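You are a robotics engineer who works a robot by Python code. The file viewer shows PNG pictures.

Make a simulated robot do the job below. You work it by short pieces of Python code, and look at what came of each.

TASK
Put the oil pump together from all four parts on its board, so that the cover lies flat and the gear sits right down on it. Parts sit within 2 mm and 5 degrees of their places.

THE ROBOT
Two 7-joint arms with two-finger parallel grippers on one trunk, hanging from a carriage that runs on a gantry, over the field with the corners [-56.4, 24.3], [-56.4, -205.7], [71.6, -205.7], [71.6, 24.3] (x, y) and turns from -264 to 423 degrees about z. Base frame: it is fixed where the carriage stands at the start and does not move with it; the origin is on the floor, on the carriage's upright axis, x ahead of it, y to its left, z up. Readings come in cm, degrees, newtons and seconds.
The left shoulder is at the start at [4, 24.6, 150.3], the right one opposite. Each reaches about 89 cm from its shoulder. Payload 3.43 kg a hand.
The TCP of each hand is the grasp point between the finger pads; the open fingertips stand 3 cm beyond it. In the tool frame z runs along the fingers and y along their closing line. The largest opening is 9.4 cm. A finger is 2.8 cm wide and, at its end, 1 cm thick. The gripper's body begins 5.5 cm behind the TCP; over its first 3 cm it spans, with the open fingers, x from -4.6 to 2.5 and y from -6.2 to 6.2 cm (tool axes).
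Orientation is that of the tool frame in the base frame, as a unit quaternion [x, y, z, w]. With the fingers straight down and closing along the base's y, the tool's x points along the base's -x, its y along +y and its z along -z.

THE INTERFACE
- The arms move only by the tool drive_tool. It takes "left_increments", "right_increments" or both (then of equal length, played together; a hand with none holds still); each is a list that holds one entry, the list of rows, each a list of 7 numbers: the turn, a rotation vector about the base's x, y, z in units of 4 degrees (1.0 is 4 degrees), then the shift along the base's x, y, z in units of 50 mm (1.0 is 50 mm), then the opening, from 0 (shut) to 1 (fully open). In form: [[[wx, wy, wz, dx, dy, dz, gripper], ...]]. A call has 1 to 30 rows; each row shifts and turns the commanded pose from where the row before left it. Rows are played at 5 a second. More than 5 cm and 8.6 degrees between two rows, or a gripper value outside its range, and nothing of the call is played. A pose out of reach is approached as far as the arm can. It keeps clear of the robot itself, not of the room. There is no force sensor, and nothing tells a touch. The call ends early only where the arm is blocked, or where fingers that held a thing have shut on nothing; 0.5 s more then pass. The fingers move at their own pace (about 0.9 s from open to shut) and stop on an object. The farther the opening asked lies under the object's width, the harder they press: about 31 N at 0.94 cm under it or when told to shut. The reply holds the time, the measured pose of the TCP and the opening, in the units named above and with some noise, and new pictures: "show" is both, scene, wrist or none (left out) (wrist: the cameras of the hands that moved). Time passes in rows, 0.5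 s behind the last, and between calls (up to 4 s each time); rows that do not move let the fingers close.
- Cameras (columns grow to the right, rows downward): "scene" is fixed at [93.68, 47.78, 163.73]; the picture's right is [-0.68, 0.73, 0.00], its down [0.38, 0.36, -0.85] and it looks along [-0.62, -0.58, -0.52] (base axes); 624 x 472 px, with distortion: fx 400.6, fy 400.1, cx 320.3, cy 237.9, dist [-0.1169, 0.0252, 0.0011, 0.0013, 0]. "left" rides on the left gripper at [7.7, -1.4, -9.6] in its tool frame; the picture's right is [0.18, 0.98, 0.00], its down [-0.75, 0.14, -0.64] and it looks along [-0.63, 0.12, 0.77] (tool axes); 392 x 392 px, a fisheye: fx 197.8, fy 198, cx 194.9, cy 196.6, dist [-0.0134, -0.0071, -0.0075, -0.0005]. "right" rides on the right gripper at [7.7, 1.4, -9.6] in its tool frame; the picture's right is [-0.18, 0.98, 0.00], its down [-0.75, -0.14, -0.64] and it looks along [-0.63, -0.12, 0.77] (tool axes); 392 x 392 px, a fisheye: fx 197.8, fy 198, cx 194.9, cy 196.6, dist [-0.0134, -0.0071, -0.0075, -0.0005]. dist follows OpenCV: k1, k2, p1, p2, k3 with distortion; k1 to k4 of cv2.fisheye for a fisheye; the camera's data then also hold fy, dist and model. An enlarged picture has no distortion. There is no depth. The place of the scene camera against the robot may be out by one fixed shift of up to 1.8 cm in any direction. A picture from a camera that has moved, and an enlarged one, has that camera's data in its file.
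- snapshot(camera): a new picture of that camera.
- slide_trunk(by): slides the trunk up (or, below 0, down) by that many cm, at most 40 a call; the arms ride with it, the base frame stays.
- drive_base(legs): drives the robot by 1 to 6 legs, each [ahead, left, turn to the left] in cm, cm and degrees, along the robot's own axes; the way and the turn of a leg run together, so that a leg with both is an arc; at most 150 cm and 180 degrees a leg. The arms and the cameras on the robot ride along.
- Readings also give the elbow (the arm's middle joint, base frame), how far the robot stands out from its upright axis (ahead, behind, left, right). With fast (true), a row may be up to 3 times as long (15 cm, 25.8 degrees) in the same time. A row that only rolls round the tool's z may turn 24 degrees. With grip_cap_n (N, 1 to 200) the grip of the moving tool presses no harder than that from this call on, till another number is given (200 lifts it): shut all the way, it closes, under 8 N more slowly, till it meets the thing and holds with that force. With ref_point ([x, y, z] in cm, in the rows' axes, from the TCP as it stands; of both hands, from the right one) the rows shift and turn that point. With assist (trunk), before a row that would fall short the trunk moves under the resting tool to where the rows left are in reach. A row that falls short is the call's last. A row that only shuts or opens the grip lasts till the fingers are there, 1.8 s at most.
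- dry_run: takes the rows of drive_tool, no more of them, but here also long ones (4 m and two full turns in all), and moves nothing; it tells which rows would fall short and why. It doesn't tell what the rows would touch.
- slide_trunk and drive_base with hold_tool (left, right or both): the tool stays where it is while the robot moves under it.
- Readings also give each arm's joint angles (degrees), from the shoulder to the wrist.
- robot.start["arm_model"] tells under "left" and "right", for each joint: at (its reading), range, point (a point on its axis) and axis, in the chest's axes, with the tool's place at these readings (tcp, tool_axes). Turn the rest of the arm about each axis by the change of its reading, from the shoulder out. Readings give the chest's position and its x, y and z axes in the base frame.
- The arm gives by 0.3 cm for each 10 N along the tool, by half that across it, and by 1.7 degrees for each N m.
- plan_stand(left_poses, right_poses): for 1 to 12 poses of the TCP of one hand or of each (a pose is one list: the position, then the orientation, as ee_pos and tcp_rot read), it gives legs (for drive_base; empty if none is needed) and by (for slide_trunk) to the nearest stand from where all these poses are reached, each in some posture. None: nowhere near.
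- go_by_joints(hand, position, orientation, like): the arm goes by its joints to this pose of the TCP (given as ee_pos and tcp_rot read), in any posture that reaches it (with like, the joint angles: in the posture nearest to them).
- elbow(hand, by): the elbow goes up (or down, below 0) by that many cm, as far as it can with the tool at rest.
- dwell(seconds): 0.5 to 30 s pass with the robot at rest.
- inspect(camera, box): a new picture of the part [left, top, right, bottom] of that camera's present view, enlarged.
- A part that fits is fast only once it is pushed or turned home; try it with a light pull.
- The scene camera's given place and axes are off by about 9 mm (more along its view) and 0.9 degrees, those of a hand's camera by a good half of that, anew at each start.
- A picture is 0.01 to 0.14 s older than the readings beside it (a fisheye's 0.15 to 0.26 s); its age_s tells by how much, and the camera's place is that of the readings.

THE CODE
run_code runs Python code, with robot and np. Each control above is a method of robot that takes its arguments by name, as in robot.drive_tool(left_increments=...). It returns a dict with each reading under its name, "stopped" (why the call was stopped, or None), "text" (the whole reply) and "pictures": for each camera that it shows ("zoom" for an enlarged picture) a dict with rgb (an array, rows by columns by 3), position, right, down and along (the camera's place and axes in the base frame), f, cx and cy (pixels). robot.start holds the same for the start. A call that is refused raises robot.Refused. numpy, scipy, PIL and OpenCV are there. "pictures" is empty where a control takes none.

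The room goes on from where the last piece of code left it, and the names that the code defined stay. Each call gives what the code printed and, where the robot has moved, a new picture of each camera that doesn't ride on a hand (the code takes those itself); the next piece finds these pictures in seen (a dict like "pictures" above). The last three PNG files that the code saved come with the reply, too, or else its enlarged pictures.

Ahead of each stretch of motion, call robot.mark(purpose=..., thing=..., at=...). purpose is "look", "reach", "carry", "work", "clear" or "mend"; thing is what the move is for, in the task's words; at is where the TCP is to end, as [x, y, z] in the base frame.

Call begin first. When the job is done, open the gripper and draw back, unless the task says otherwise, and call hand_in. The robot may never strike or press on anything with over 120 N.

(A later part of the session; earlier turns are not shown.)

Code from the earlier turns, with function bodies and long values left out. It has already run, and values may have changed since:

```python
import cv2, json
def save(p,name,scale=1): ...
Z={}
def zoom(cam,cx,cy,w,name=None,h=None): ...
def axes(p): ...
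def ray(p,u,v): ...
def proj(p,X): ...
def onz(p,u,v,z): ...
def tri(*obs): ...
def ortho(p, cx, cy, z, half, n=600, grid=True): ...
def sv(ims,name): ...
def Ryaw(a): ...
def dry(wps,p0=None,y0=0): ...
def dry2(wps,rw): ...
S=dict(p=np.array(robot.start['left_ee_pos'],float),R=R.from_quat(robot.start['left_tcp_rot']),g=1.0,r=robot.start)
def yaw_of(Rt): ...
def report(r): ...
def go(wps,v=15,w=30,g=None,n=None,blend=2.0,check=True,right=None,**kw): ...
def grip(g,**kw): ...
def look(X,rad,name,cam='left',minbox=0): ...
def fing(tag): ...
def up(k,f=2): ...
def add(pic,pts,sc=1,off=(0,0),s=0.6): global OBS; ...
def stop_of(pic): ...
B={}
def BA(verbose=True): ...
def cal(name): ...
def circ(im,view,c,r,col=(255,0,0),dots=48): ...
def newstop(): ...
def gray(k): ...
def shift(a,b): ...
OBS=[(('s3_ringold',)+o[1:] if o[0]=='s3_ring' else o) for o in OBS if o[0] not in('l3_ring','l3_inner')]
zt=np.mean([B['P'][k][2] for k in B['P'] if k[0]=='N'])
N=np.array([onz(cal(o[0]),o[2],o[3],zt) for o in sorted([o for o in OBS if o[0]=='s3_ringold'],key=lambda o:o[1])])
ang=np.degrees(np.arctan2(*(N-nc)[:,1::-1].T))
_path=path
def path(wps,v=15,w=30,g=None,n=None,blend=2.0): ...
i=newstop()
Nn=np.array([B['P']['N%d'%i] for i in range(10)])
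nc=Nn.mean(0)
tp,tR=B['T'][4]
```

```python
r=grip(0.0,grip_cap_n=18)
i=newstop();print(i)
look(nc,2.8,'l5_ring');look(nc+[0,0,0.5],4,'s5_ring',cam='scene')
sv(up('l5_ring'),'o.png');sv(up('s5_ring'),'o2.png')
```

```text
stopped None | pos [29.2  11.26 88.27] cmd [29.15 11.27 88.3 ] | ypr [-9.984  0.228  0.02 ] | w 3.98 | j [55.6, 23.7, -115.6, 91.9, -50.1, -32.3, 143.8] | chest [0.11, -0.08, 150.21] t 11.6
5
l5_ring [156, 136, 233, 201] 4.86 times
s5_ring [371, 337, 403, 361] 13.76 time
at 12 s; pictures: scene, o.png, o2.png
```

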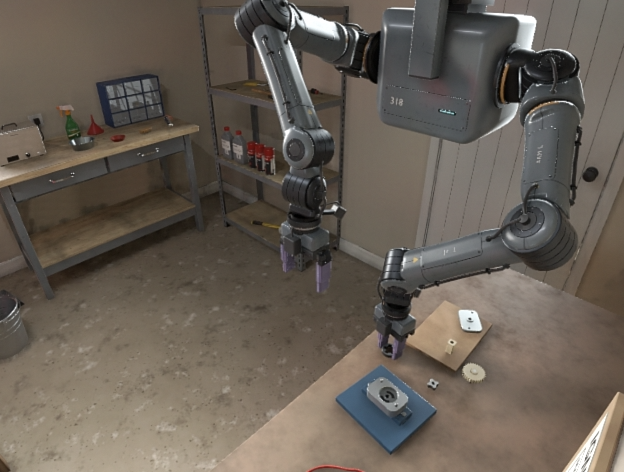

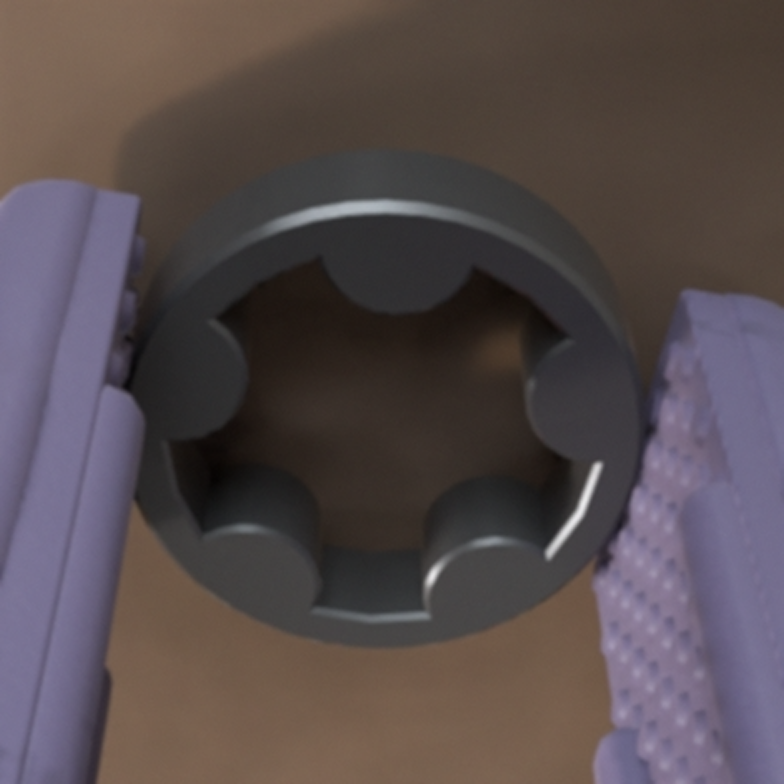

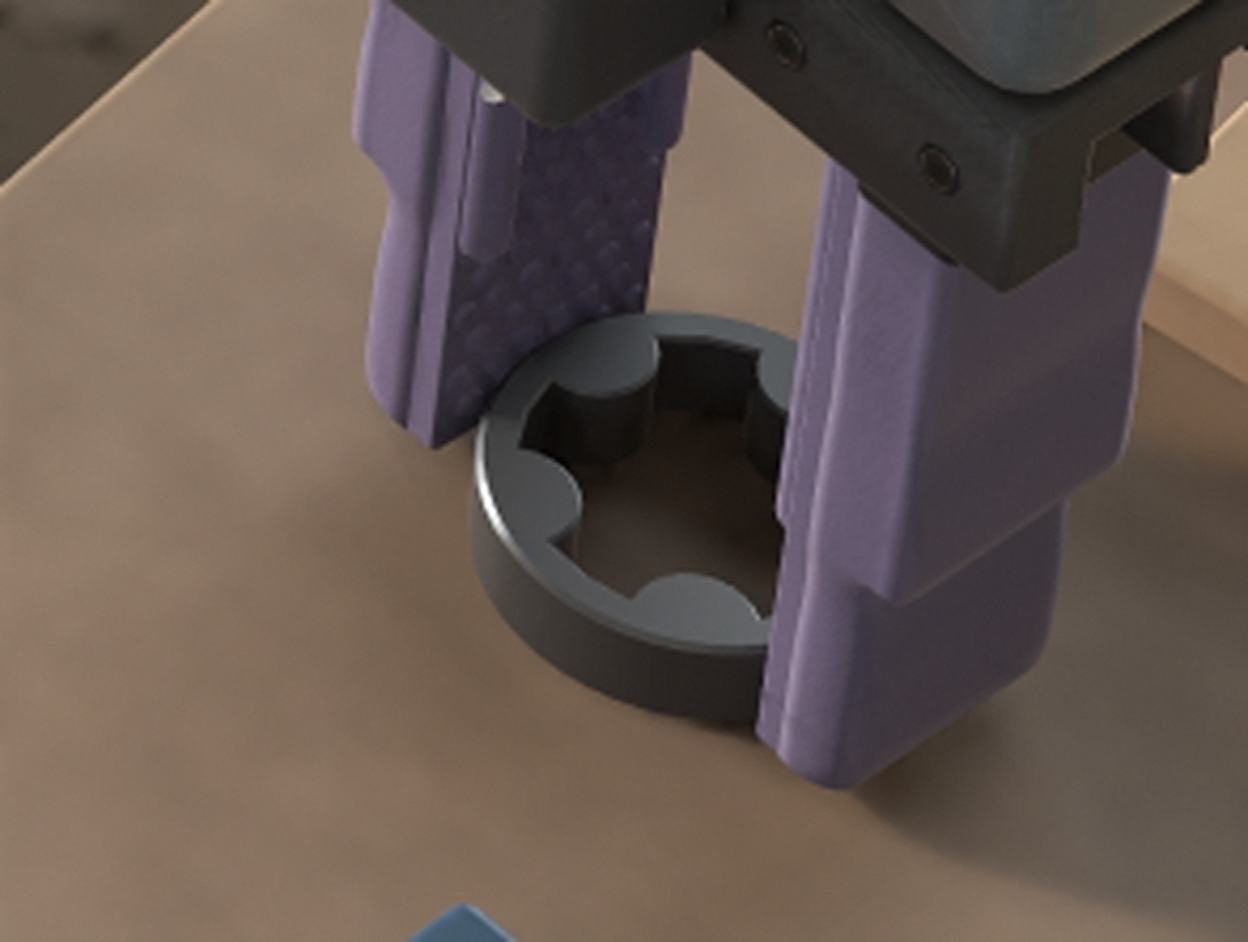

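```python
add('l5_ring',{'f+-':(140,197),'f++':(683,289),'f-+':(592,572)},2,s=1)
robot.mark(purpose='carry',thing='outer rotor',at=[43.63,20.5,93.2])
r=go([(29.15,11.27,91,-10),(35,15,95.6,2),(43.63,20.5,95.8,20),(43.63,20.5,94.6,20)],v=12,show='wrist')
if r:
    i=newstop();print(i)
    hc=np.array([43.63,20.5,90.08])
    look(S['p']-[0,0,2.45],2.8,'l6_ring');look(hc,5,'l6_house');look(hc+[0,0,1],4.5,'s6_ring',cam='scene');look(hc+[0,0,1],4,'r6_ring',cam='right')
    look(B['P']['PA'],1,'l6_pa',minbox=40);look(B['P']['PB'],1,'l6_pb',minbox=40);look(B['P']['C1'],1,'l6_c1',minbox=30);look(B['P']['C2'],1,'l6_c2',minbox=30)
    sv([[up('l6_ring'),up('l6_house')],[up('l6_pa'),up('r6_ring')]],'o.png');sv(up('s6_ring'),'o2.png');sv([up(k,1) for k in ['l6_c1','l6_c2','l6_pb']],'o3.png')
```

```text
stopped None | pos [43.65 20.56 94.69] cmd [43.63 20.5  94.6 ] | ypr [20.036  0.    -0.   ] | w 3.99 | j [63.5, 33.8, -104.4, 83.2, -57.9, -18.2, 157.1] | chest [0.03, -0.03, 150.26] t 14.8
6
l6_ring [156, 136, 233, 201] 4.86 times
l6_house [134, 97, 256, 204] 2.81 times
s6_ring [365, 374, 407, 410] 12.21 time
r6_ring [314, 77, 347, 119] 3.96 times
l6_pa [149, 104, 190, 145] 7.39 times
l6_pb [196, 167, 237, 208] 7.39 times
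l6_c1 [152, 10, 183, 41] 4.16 times
l6_c2 [283, 123, 314, 154] 7.39 times
at 15 s; pictures: scene, o.png, o2.png, o3.png
```

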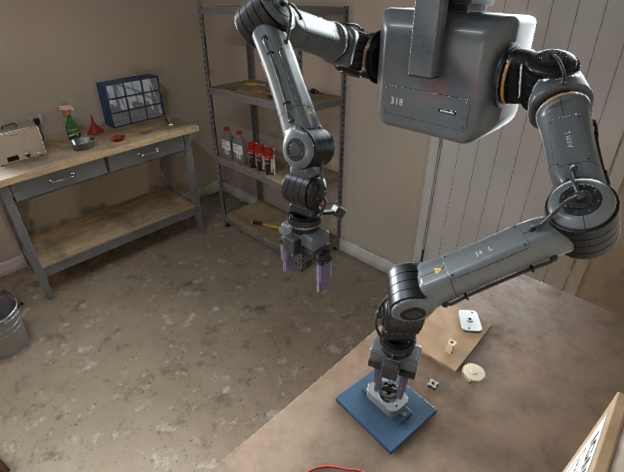

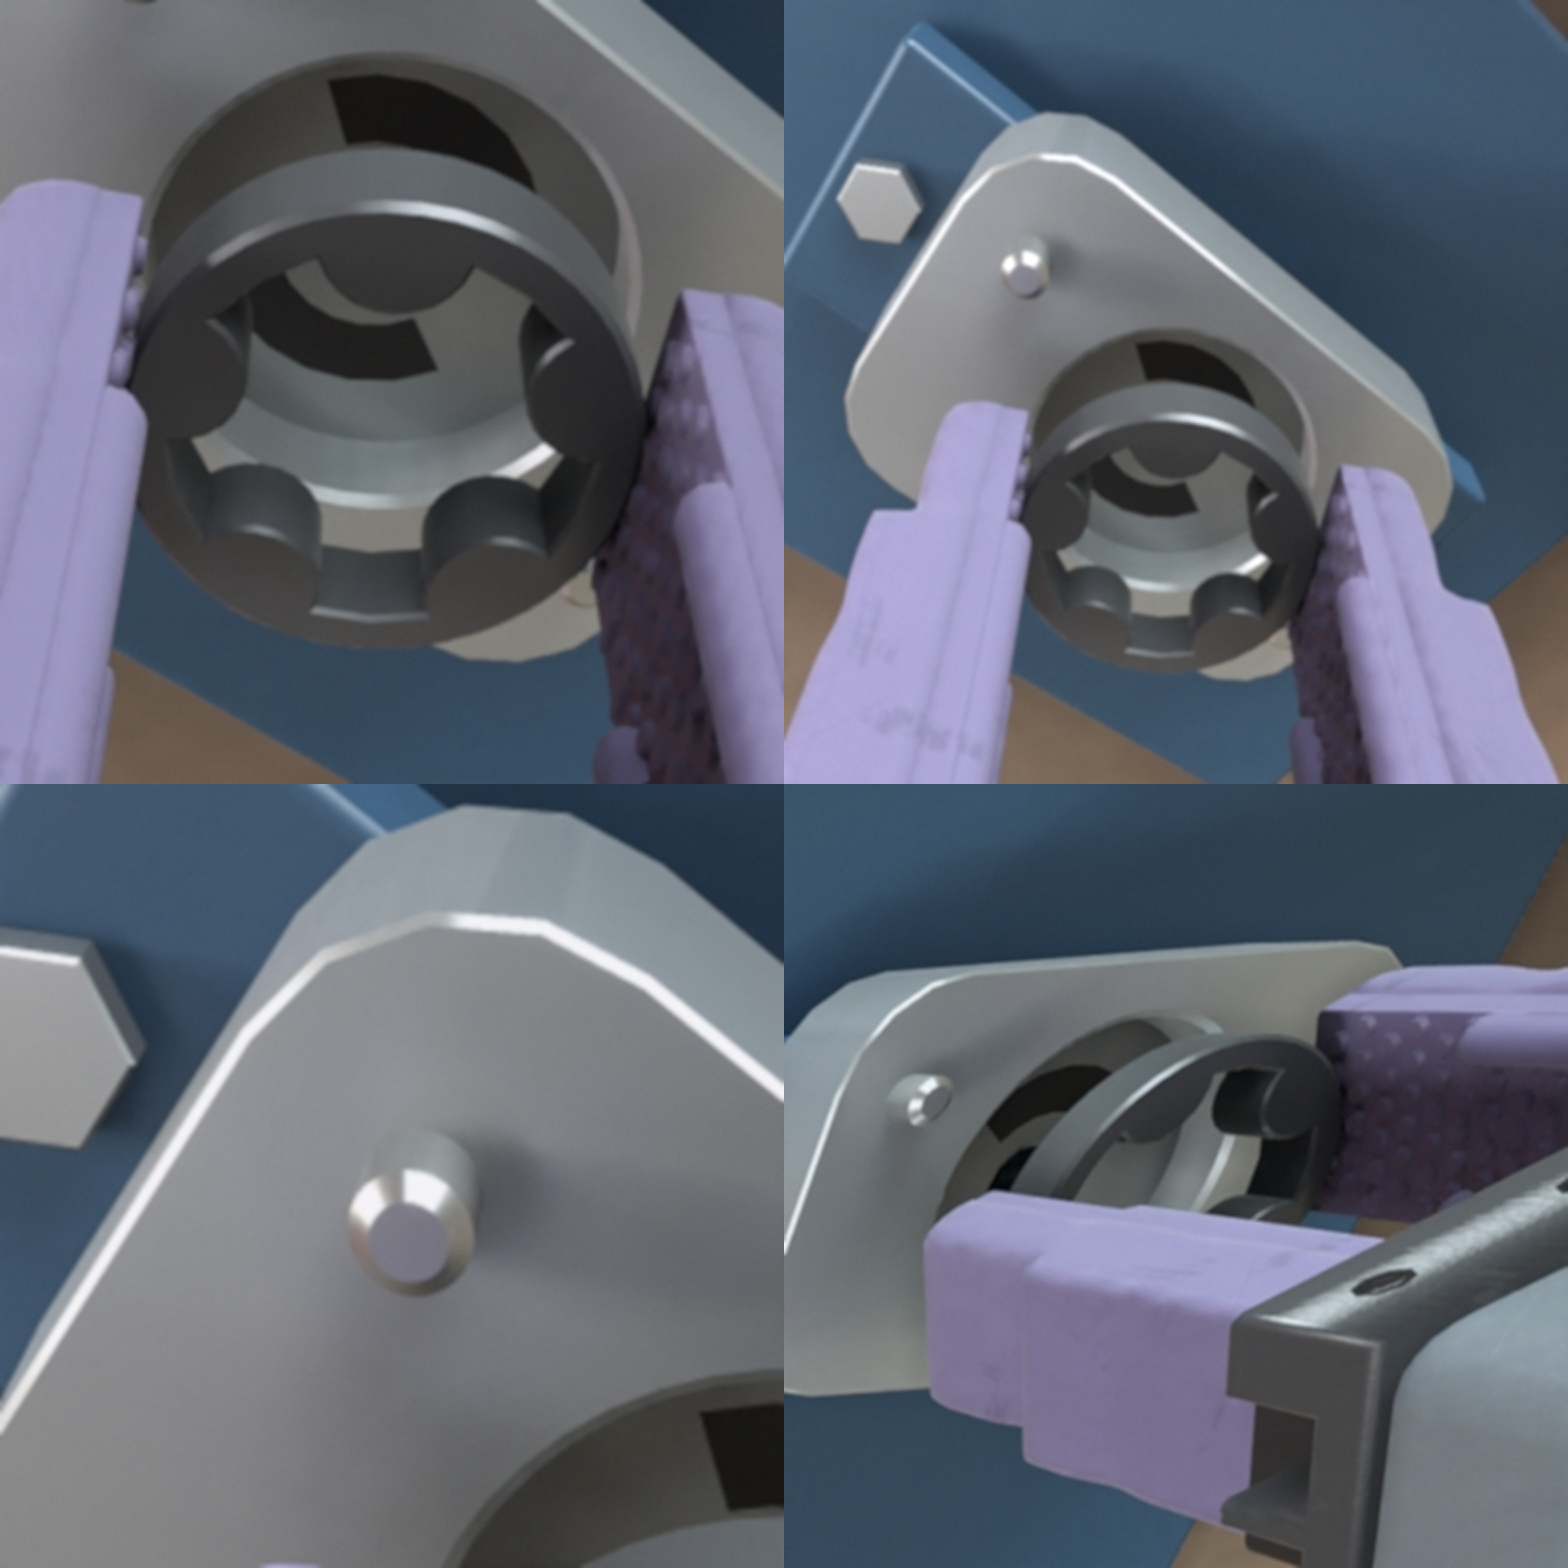

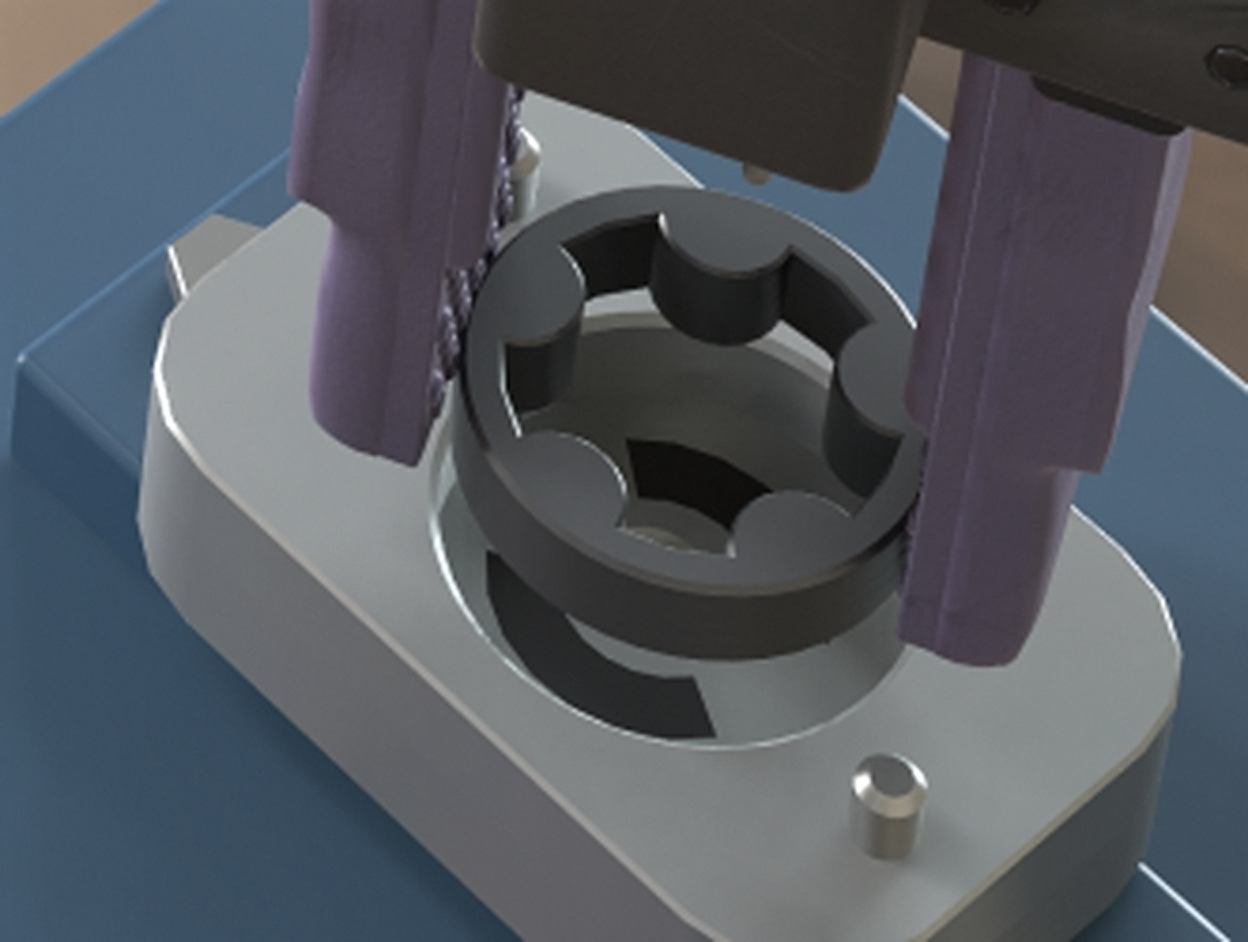

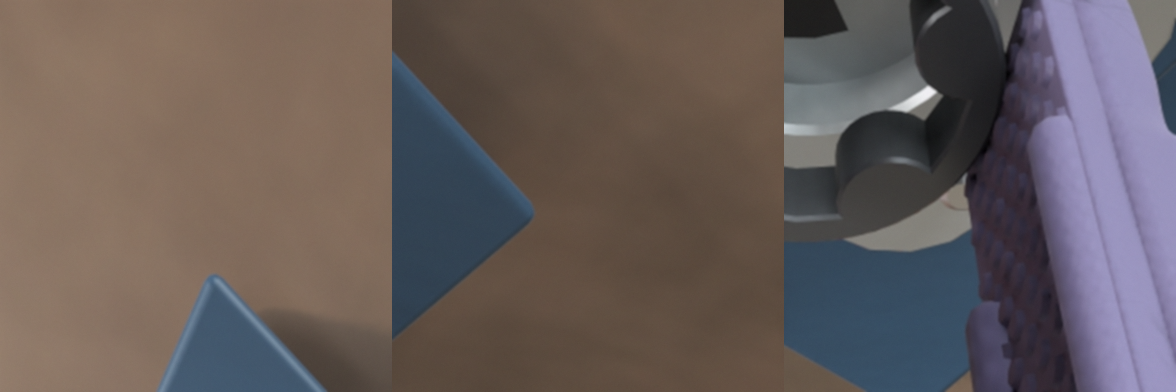

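```python
add('l6_ring',dict(K1=(327,81),K7=(417,318),K8=(438,371),M0=(318,255),M1=(475,263),M2=(575,340),M3=(602,461),M4=(548,559),M5=(428,621),M6=(309,612),M7=(199,539),M8=(165,439),M9=(207,317)),2,s=0.7)
add('l6_pa',dict(PA=(410,1243-784),K1=(699,1413-784)),2)
add('l6_c1',dict(C1=(214,275)),s=2);add('l6_c2',dict(C2=(535-392,213)),s=2)
add('s6_ring',dict(K1=(626,440),K5=(485,550),K7=(695,677),K8=(717,738),PB=(891,775),M0=(660,211),M1=(791,244),M2=(872,320),M3=(904,431),M4=(853,518),M5=(729,558),M6=(616,530),M7=(517,439),M8=(501,341),M9=(560,244)),2,s=0.9)
add('r6_ring',dict(PA=(935-784,1101-784),K1=(984-784,1123-784),K2=(1001-784,1141-784),M1=(1212-784,1073-784),M2=(1283-784,1069-784)),2,s=0.8)
BA()
M=np.array([B['P']['M%d'%i] for i in range(10)]);mc=M.mean(0)
tp,tR=B['T'][6];print('ring',mc,'in tool',(mc-tp)@tR,np.linalg.norm(M-mc,axis=1))
zf=np.mean([B['P']['K%d'%i][2] for i in range(1,9)]);print('floor',zf)
v=(43.63,20.5,2.8)
sv([[circ(ortho(cal(k),43.63,20.5,zf+1.0,2.8,700),v,mc,2.17) for k in row] for row in [['l1_pocket','s1_house'],['l6_ring','r1_house']]],'o.png')
```

```text
rms 0.8683261576248197 mount [ 0.324 -0.096 -0.636 -0.311  0.074 -0.143] sd [0.036 0.047 0.033 0.151 0.123 0.09 ]
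scene [-0.223 -1.157  0.034  0.261 -0.34  -0.148] right [ 1.336 -0.22  -0.996  1.102  0.348  0.854] a,d [1.375 0.07 ] [0.006 0.009]
 stop 0 [-0.019  0.011  0.028  0.037  0.057 -0.055]
 stop 1 [-0.048  0.017  0.024  0.031  0.063 -0.008]
 stop 2 [ 0.078  0.056  0.019  0.01  -0.052  0.078]
 stop 3 [-0.025  0.002 -0.009 -0.053 -0.031  0.013]
 stop 4 [-0.03  -0.021 -0.035 -0.012 -0.029 -0.006]
 stop 5 [-0.009 -0.019 -0.007 -0.042 -0.036 -0.002]
 stop 6 [ 0.011 -0.021  0.02  -0.092 -0.058  0.001]
{'C1': [35.11, 12.84, 86.32], 'C2': [37.29, 29.57, 86.28], 'D1': [31.06, 24.62, 85.71], 'D2': [31.53, 25.18, 85.72], 'K1': [42.55, 19.26, 89.08], 'K2': [42.98, 19.69, 89.1], 'K3': [43.28, 21.18, 89.05], 'K4': [43.06, 21.74, 89.07], 'K5': [44.35, 19.03, 89.11], 'K6': [44.05, 19.56, 89.09], 'K7': [44.12, 21.08, 89.07], 'K8': [44.49, 21.55, 89.07], 'M0': [42.55, 19.28, 92.19], 'M1': [42.04, 20.3, 92.15], 'M2': [42.19, 21.28, 92.16], 'M3': [42.98, 22.08, 92.16], 'M4': [44.0, 22.24, 92.16], 'M5': [45.04, 21.72, 92.19], 'M6': [45.47, 20.83, 92.17], 'M7': [45.28, 19.7, 92.15], 'M8': [44.56, 19.03, 92.15], 'M9': [43.42, 18.82, 92.17], 'N0': [27.52, 10.8, 85.84], 'N1': [27.57, 11.93, 85.85], 'N2': [28.19, 12.71, 85.86], 'N3': [29.29, 12.99, 85.83], 'N4': [30.22, 12.63, 85.87], 'N5': [30.84, 11.67, 85.9], 'N6': [30.76, 10.69, 85.88], 'N7': [30.02, 9.82, 85.87], 'N8': [29.11, 9.6, 85.86], 'N9': [28.02, 9.99, 85.86], 'O0': [20.37, 7.77, 85.9], 'O1': [20.54, 8.89, 85.91], 'O2': [21.2, 9.58, 85.86], 'O3': [22.33, 9.75, 85.86], 'O4': [23.16, 9.35, 85.84], 'O5': [23.72, 8.35, 85.89], 'O6': [23.58, 7.41, 85.88], 'O7': [22.79, 6.58, 85.87], 'O8': [21.86, 6.4, 85.84], 'O9': [20.83, 6.93, 85.9], 'PA': [41.88, 17.33, 90.78], 'PB': [44.91, 23.38, 90.75]}
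big [('r1_house', 'K2', array([ 0.9, -2. ])), ('l1_fb', 'f-+', array([2.1, 0.9])), ('l3_ring', 'N9', array([-2.1,  0.7])), ('s4_ring', 'f--', array([-3. ,  0.2])), ('s4_ring', 'f+-', array([-2.4, -3. ])), ('l5_ring', 'f+-', array([2.5, 0.1])), ('s6_ring', 'M2', array([ 2.1, -0.5])), ('r6_ring', 'K1', array([-5.3,  0.3])), ('r6_ring', 'K2', array([-4.3,  6. ]))]
ring [43.75  20.528 92.165] in tool [-0.119  0.014  2.455] [1.734 1.73  1.734 1.734 1.734 1.752 1.741 1.739 1.702 1.738]
floor 89.07857454690381
at 15 s; pictures: o.png
```

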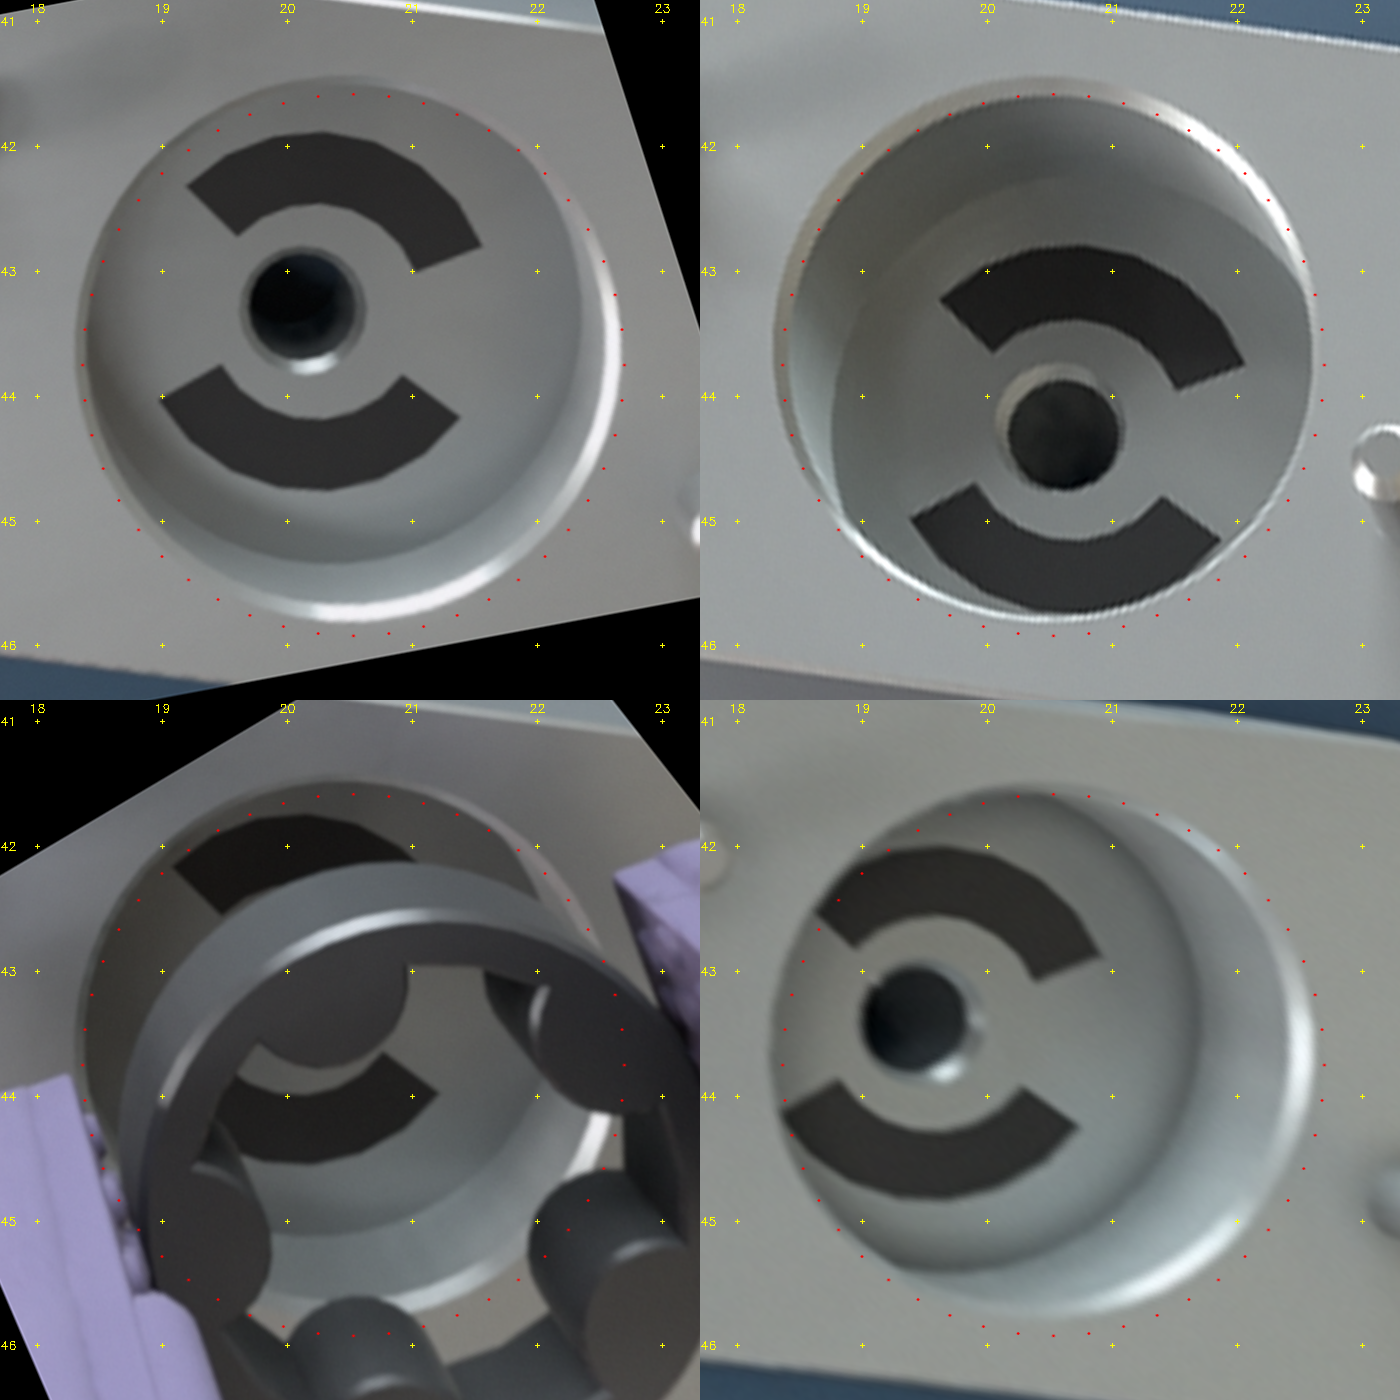

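```python
cx0,cy0=Z['r1_house']['cx'],Z['r1_house']['cy']
# align the early right picture to the settled one by the housing's fixed features
def warp_to(a,b):
    A,Bp=Z[a],Z[b];H,W=Bp['rgb'].shape[:2]
    u,v=np.meshgrid(np.arange(W),np.arange(H));k=A['f']/Bp['f']
    return cv2.remap(np.ascontiguousarray(A['rgb']),((u-Bp['cx'])*k+A['cx']).astype(np.float32),((v-Bp['cy'])*k+A['cy']).astype(np.float32),cv2.INTER_CUBIC)
w=cv2.cvtColor(warp_to('r1_house','r6_ring'),cv2.COLOR_RGB2GRAY).astype(np.float32)
sl=np.s_[80:210,5:90]
W=np.eye(2,3,dtype=np.float32);cc,W=cv2.findTransformECC(gray('r6_ring')[sl],w[sl],W,cv2.MOTION_TRANSLATION);print(cc,W[:,2])
k=Z['r1_house']['f']/Z['r6_ring']['f']
Z['r1_house']['cx']=cx0+W[0,2]*k;Z['r1_house']['cy']=cy0+W[1,2]*k
BA(False);print(B['x'][:20],B['D'])
M=np.array([B['P']['M%d'%i] for i in range(10)]);mc=M.mean(0)
tp,tR=B['T'][6];print('ring',mc,'in tool',(mc-tp)@tR,np.linalg.norm(M-mc,axis=1))
zf=np.mean([B['P']['K%d'%i][2] for i in range(1,9)]);print('floor',zf)
hc=np.array([43.625,20.48,zf+1.0])
sv([[circ(ortho(cal(k),43.63,20.5,mc[2]-0.05,2.8,700),v,mc,2.03) for k in ['l6_ring','s6_ring']],[circ(ortho(cal(k),43.63,20.5,zf+1.0,2.8,700),v,hc,2.17) for k in ['l6_ring','s6_ring']]],'o.png')
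```

```text
0.9258056778021836 [-4.288  6.081]
[ 0.297 -0.143 -0.649 -0.46   0.189 -0.221 -0.218 -1.326 -0.034  0.446 -0.239 -0.051  0.269 -0.049 -0.311  0.283 -0.816 -0.182  1.375  0.073] [[-0.004  0.     0.012  0.028  0.053 -0.028]
 [-0.041  0.012  0.012  0.027  0.07   0.019]
 [ 0.094  0.036  0.013  0.002 -0.051  0.095]
 [-0.014 -0.005 -0.011 -0.053 -0.029  0.018]
 [-0.03  -0.01  -0.034 -0.002 -0.024 -0.002]
 [-0.014 -0.009 -0.003 -0.032 -0.026 -0.003]
 [ 0.001 -0.009  0.028 -0.076 -0.04  -0.005]]
ring [43.734 20.535 92.186] in tool [-0.112  0.01   2.442] [1.732 1.725 1.727 1.732 1.731 1.749 1.738 1.736 1.7   1.736]
floor 89.0979242834564
at 15 s; pictures: o.png
```

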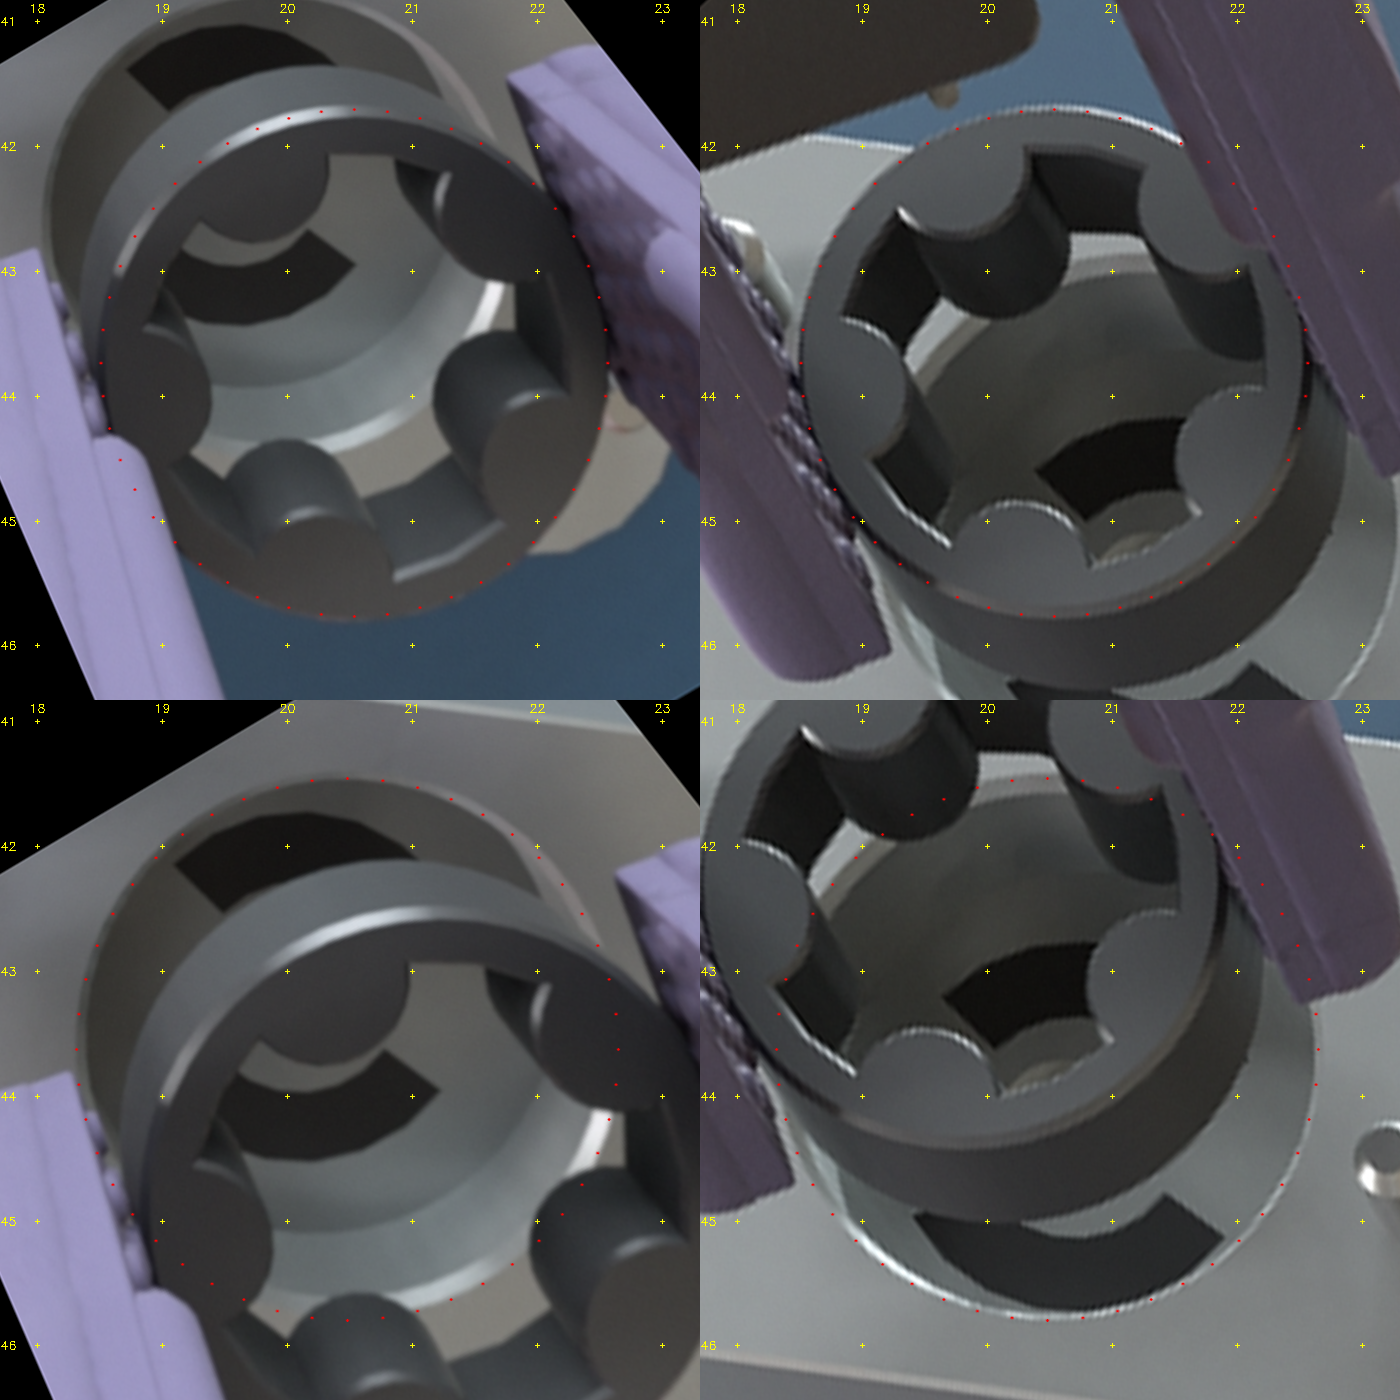

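```python
r=go([(43.515,20.445,94.0,20),(43.515,20.445,93.17,20)],v=1.5,blend=0.2,show='wrist')
i=newstop();print(i)
look(S['p']-[0,0,2.45],2.8,'l7_ring');look(hc+[0,0,0.5],4.5,'s7_ring',cam='scene');look(hc+[0,0,0.5],4,'r7_ring',cam='right');look(B['P']['PA'],1,'l7_pa',minbox=40)
sv([up('l7_ring'),up('r7_ring')],'o.png');sv(up('s7_ring'),'o2.png')
```

```text
stopped None | pos [43.64 20.43 93.28] cmd [43.515 20.445 93.17 ] | ypr [20.036  0.02   0.113] | w 3.99 | j [63.0, 32.5, -106.1, 81.0, -55.8, -17.6, 156.5] | chest [0.02, -0.01, 150.21] t 16.7
7
l7_ring [155, 136, 233, 201] 4.79 times
s7_ring [364, 376, 406, 411] 12.54 time
r7_ring [312, 76, 346, 118] 3.92 times
l7_pa [146, 113, 187, 154] 7.39 times
at 17 s; pictures: scene, o.png, o2.png
```

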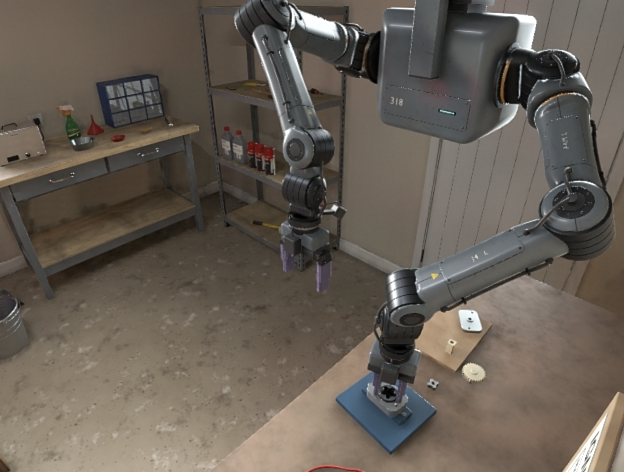

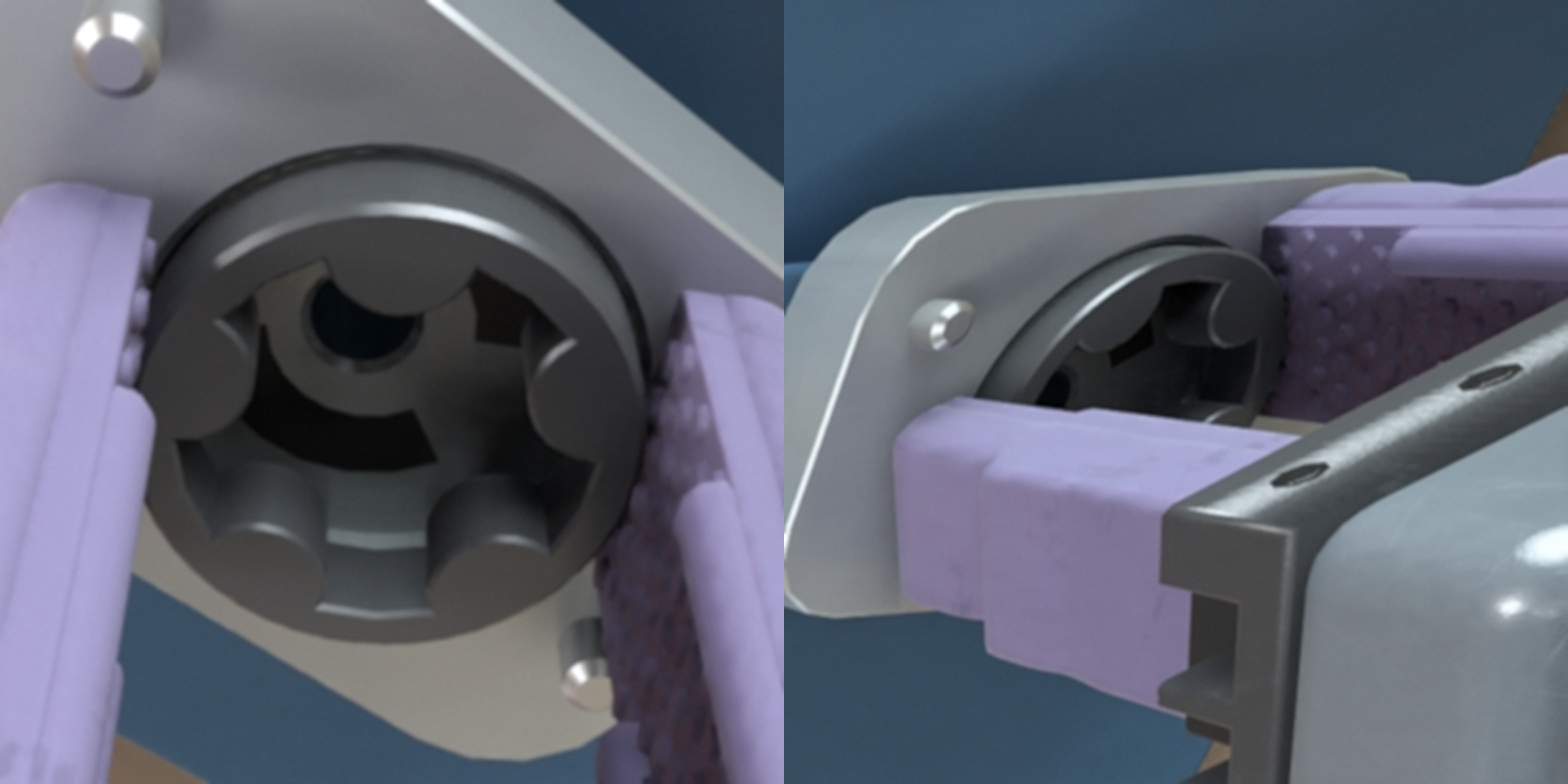

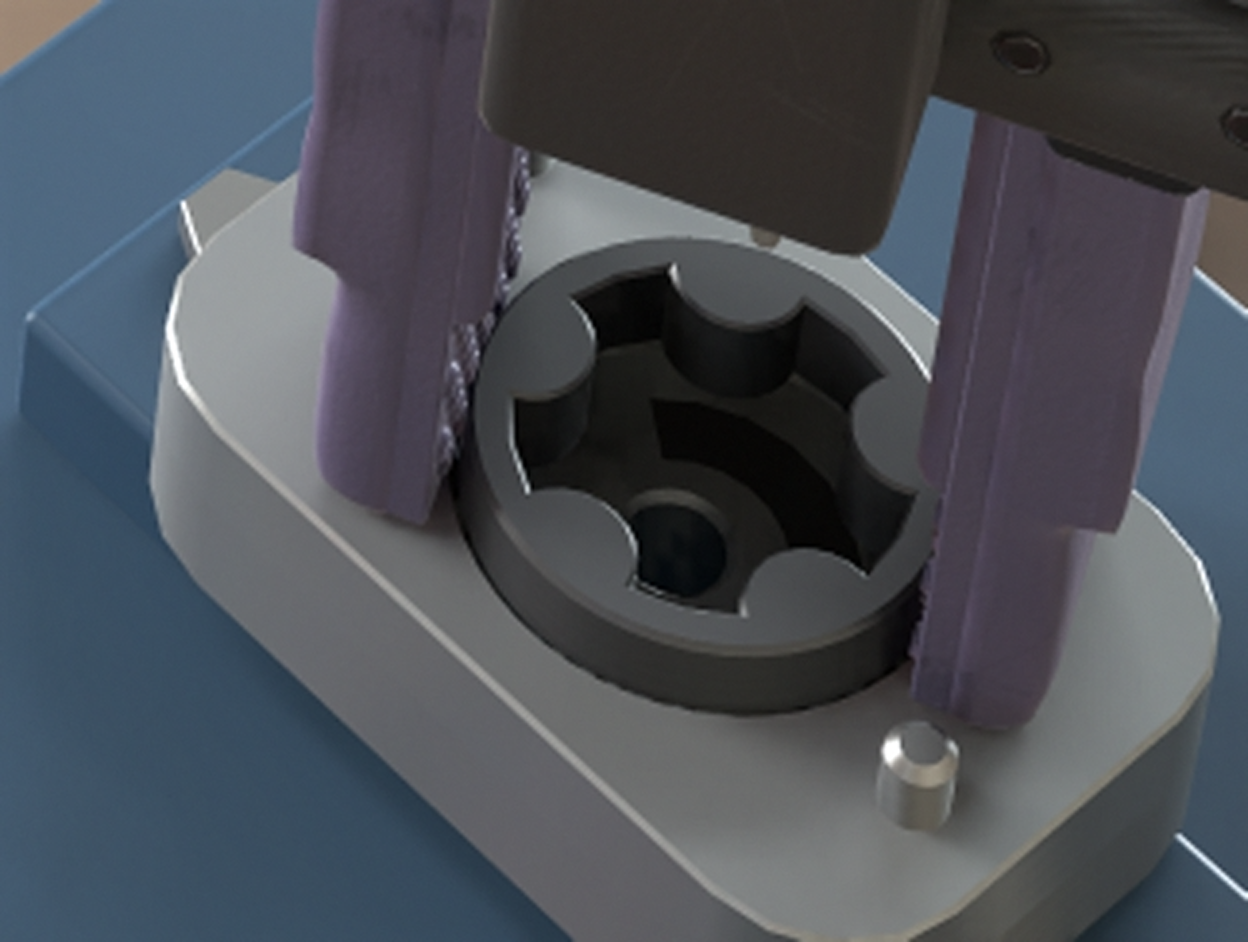

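```python
add('l7_ring',dict(K7=(415,408),K8=(438,460),PA=(116,63),PB=(594,692)),2,s=0.7)
robot.mark(purpose='clear',thing='outer rotor',at=[43.5,20.45,93.2])
r=grip(0.52)
i=newstop();print(i)
look(hc,2.8,'l8_ring');look(hc+[0,0,0.5],4.5,'s8_ring',cam='scene');look(hc+[0,0,0.5],4,'r8_ring',cam='right')
sv([up('l8_ring'),up('r8_ring')],'o.png');sv(up('s8_ring'),'o2.png')
```

```text
stopped None | pos [43.65 20.42 93.28] cmd [43.515 20.445 93.17 ] | ypr [20.036  0.02   0.113] | w 4.92 | j [63.0, 32.5, -106.1, 81.0, -55.8, -17.6, 156.5] | chest [0.02, -0.01, 150.21] t 17.4
8
l8_ring [157, 134, 231, 197] 5.05 times
s8_ring [364, 376, 406, 411] 12.54 time
r8_ring [312, 76, 346, 118] 3.92 times
at 17 s; pictures: scene, o.png, o2.png
```

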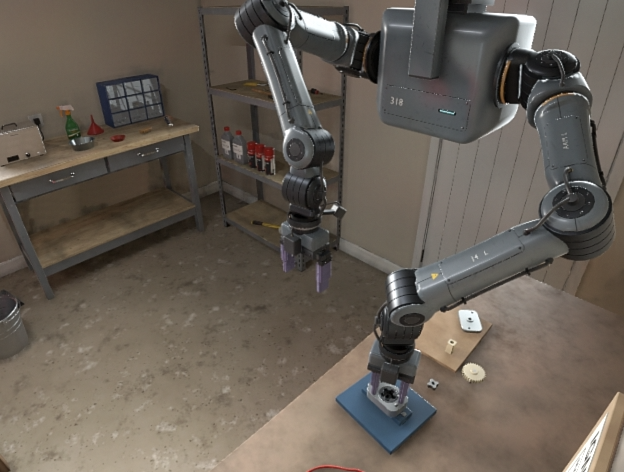

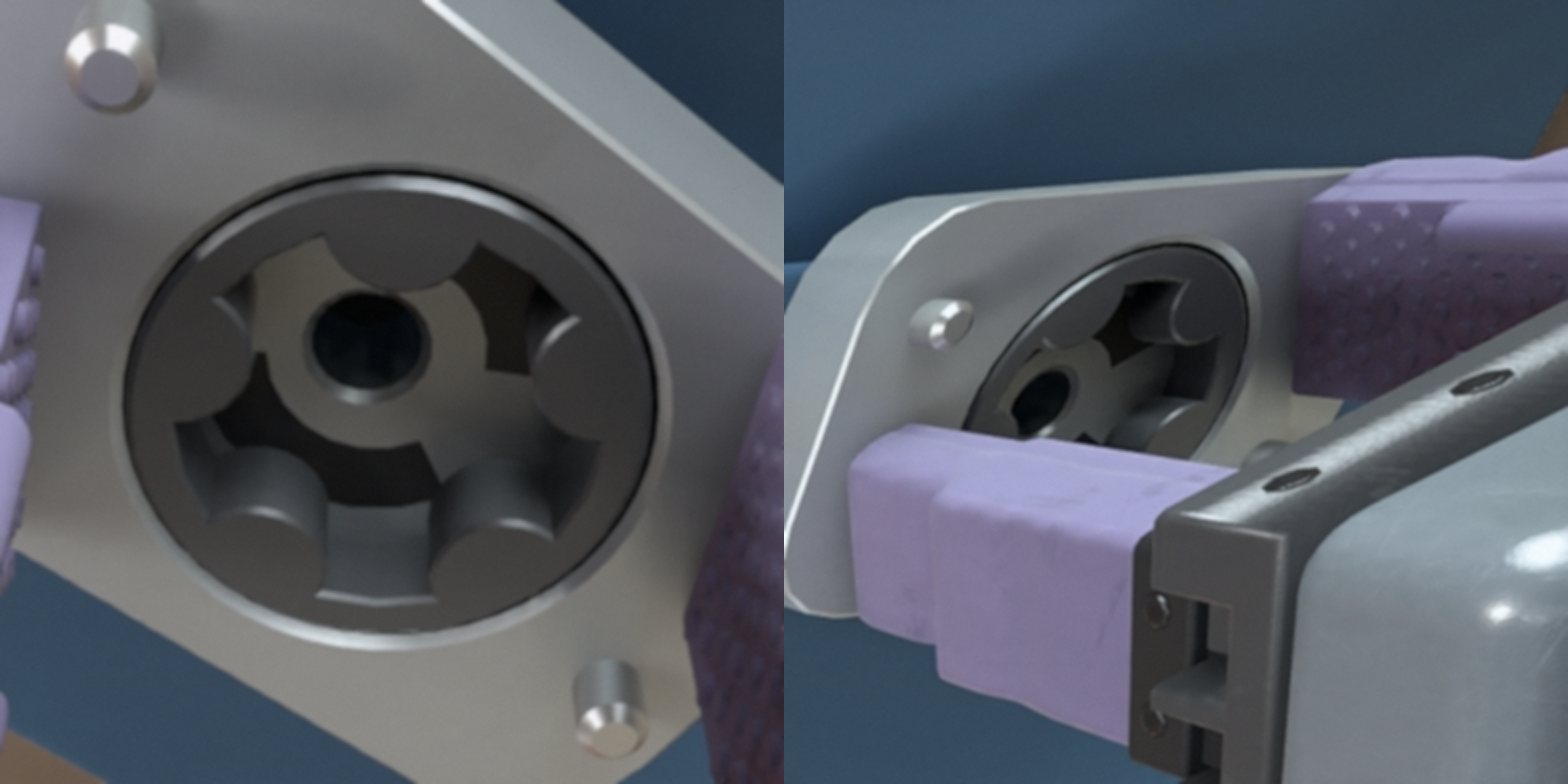

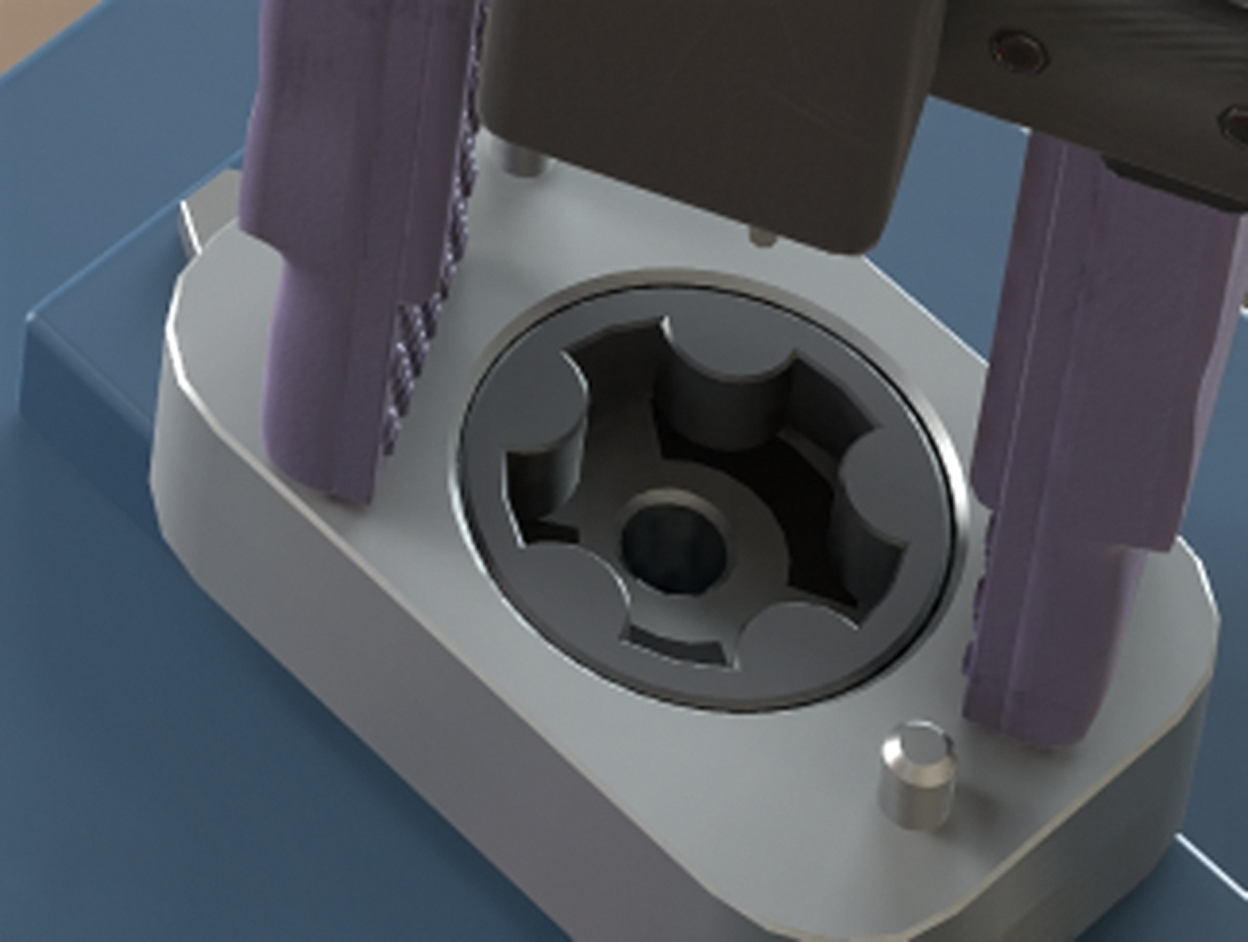

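```python
add('l8_ring',dict(K3=(487,371),K6=(267,351),K7=(418,441),PA=(110,78),PB=(612,738),Q0=(325,233),Q1=(479,239),Q2=(580,318),Q3=(605,442),Q4=(555,541),Q5=(437,604),Q6=(315,596),Q7=(205,521),Q8=(173,421),Q9=(212,299)),2,s=0.7)
add('s8_ring',dict(K2=(661,456),K3=(788,585),PB=(924,740),Q0=(665,315),Q1=(796,349),Q2=(878,426),Q3=(910,541),Q4=(860,627),Q5=(735,669),Q6=(621,639),Q7=(522,547),Q8=(503,449),Q9=(564,349)),2,s=0.9)
add('r8_ring',dict(PA=(956-784,326),Q1=(1128-784,283),Q2=(1187-784,279)),2,s=1)
BA(False);print(B['x'][:20],B['D'][-3:])
Q=np.array([B['P']['Q%d'%i] for i in range(10)]);qc=Q.mean(0);ang=np.degrees(np.arctan2(*(Q-qc)[:,1::-1].T))
lob=np.degrees(np.angle(np.sum(np.exp(5j*np.radians([np.degrees(np.arctan2(*((Q[2*i]+Q[2*i+1])/2-qc)[1::-1])) for i in range(5)])))))/5
print(qc,Q[:,2],ang,'lobes',lob%72)
zf=np.mean([B['P']['K%d'%i][2] for i in range(1,9)]);print('floor',zf,B['P']['PA'],B['P']['PB'],B['P']['D1'])
look([31,25,85.8],2,'l8_inner');look([31,25,85.8],2,'s8_inner',cam='scene')
sv([[ortho(cal('l8_ring'),43.6,20.5,qc[2],2.5,700),ortho(cal('l8_ring'),43.6,20.2,zf,1.0,700)],[ortho(cal('s8_ring'),43.6,20.2,zf,1.0,700),ortho(cal('l1_pocket'),43.6,20.2,zf,1.0,700)]],'o.png')
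sv([[ortho(cal(k),31,25,85.82,1.75,700) for k in row] for row in [['l8_inner','l2_inner'],['l4_inner','s8_inner']]],'o2.png')
```

```text
[ 0.301 -0.13  -0.648 -0.418  0.172 -0.204 -0.208 -1.306 -0.058  0.414 -0.239 -0.069  0.27  -0.013 -0.315  0.226 -0.801 -0.21   1.375  0.072] [[-0.001 -0.018  0.016 -0.068 -0.032  0.005]
 [-0.004  0.037  0.031 -0.017 -0.039  0.001]
 [ 0.026 -0.014  0.036  0.001 -0.047 -0.007]]
[43.609 20.471 90.055] [90.075 90.037 90.044 90.048 90.062 90.071 90.067 90.037 90.029 90.075] [-133.867 -172.097  154.543  116.175   82.439   43.49    10.067  -28.62   -61.128 -100.276] lobes 63.01870796665784
floor 89.0842266720155 [41.868 17.334 90.769] [44.876 23.381 90.772] [31.031 24.612 85.748]
l8_inner [291, 48, 327, 89] 3.35 times
s8_inner [421, 376, 439, 390] 13.76 time
at 17 s; pictures: o.png, o2.png
```

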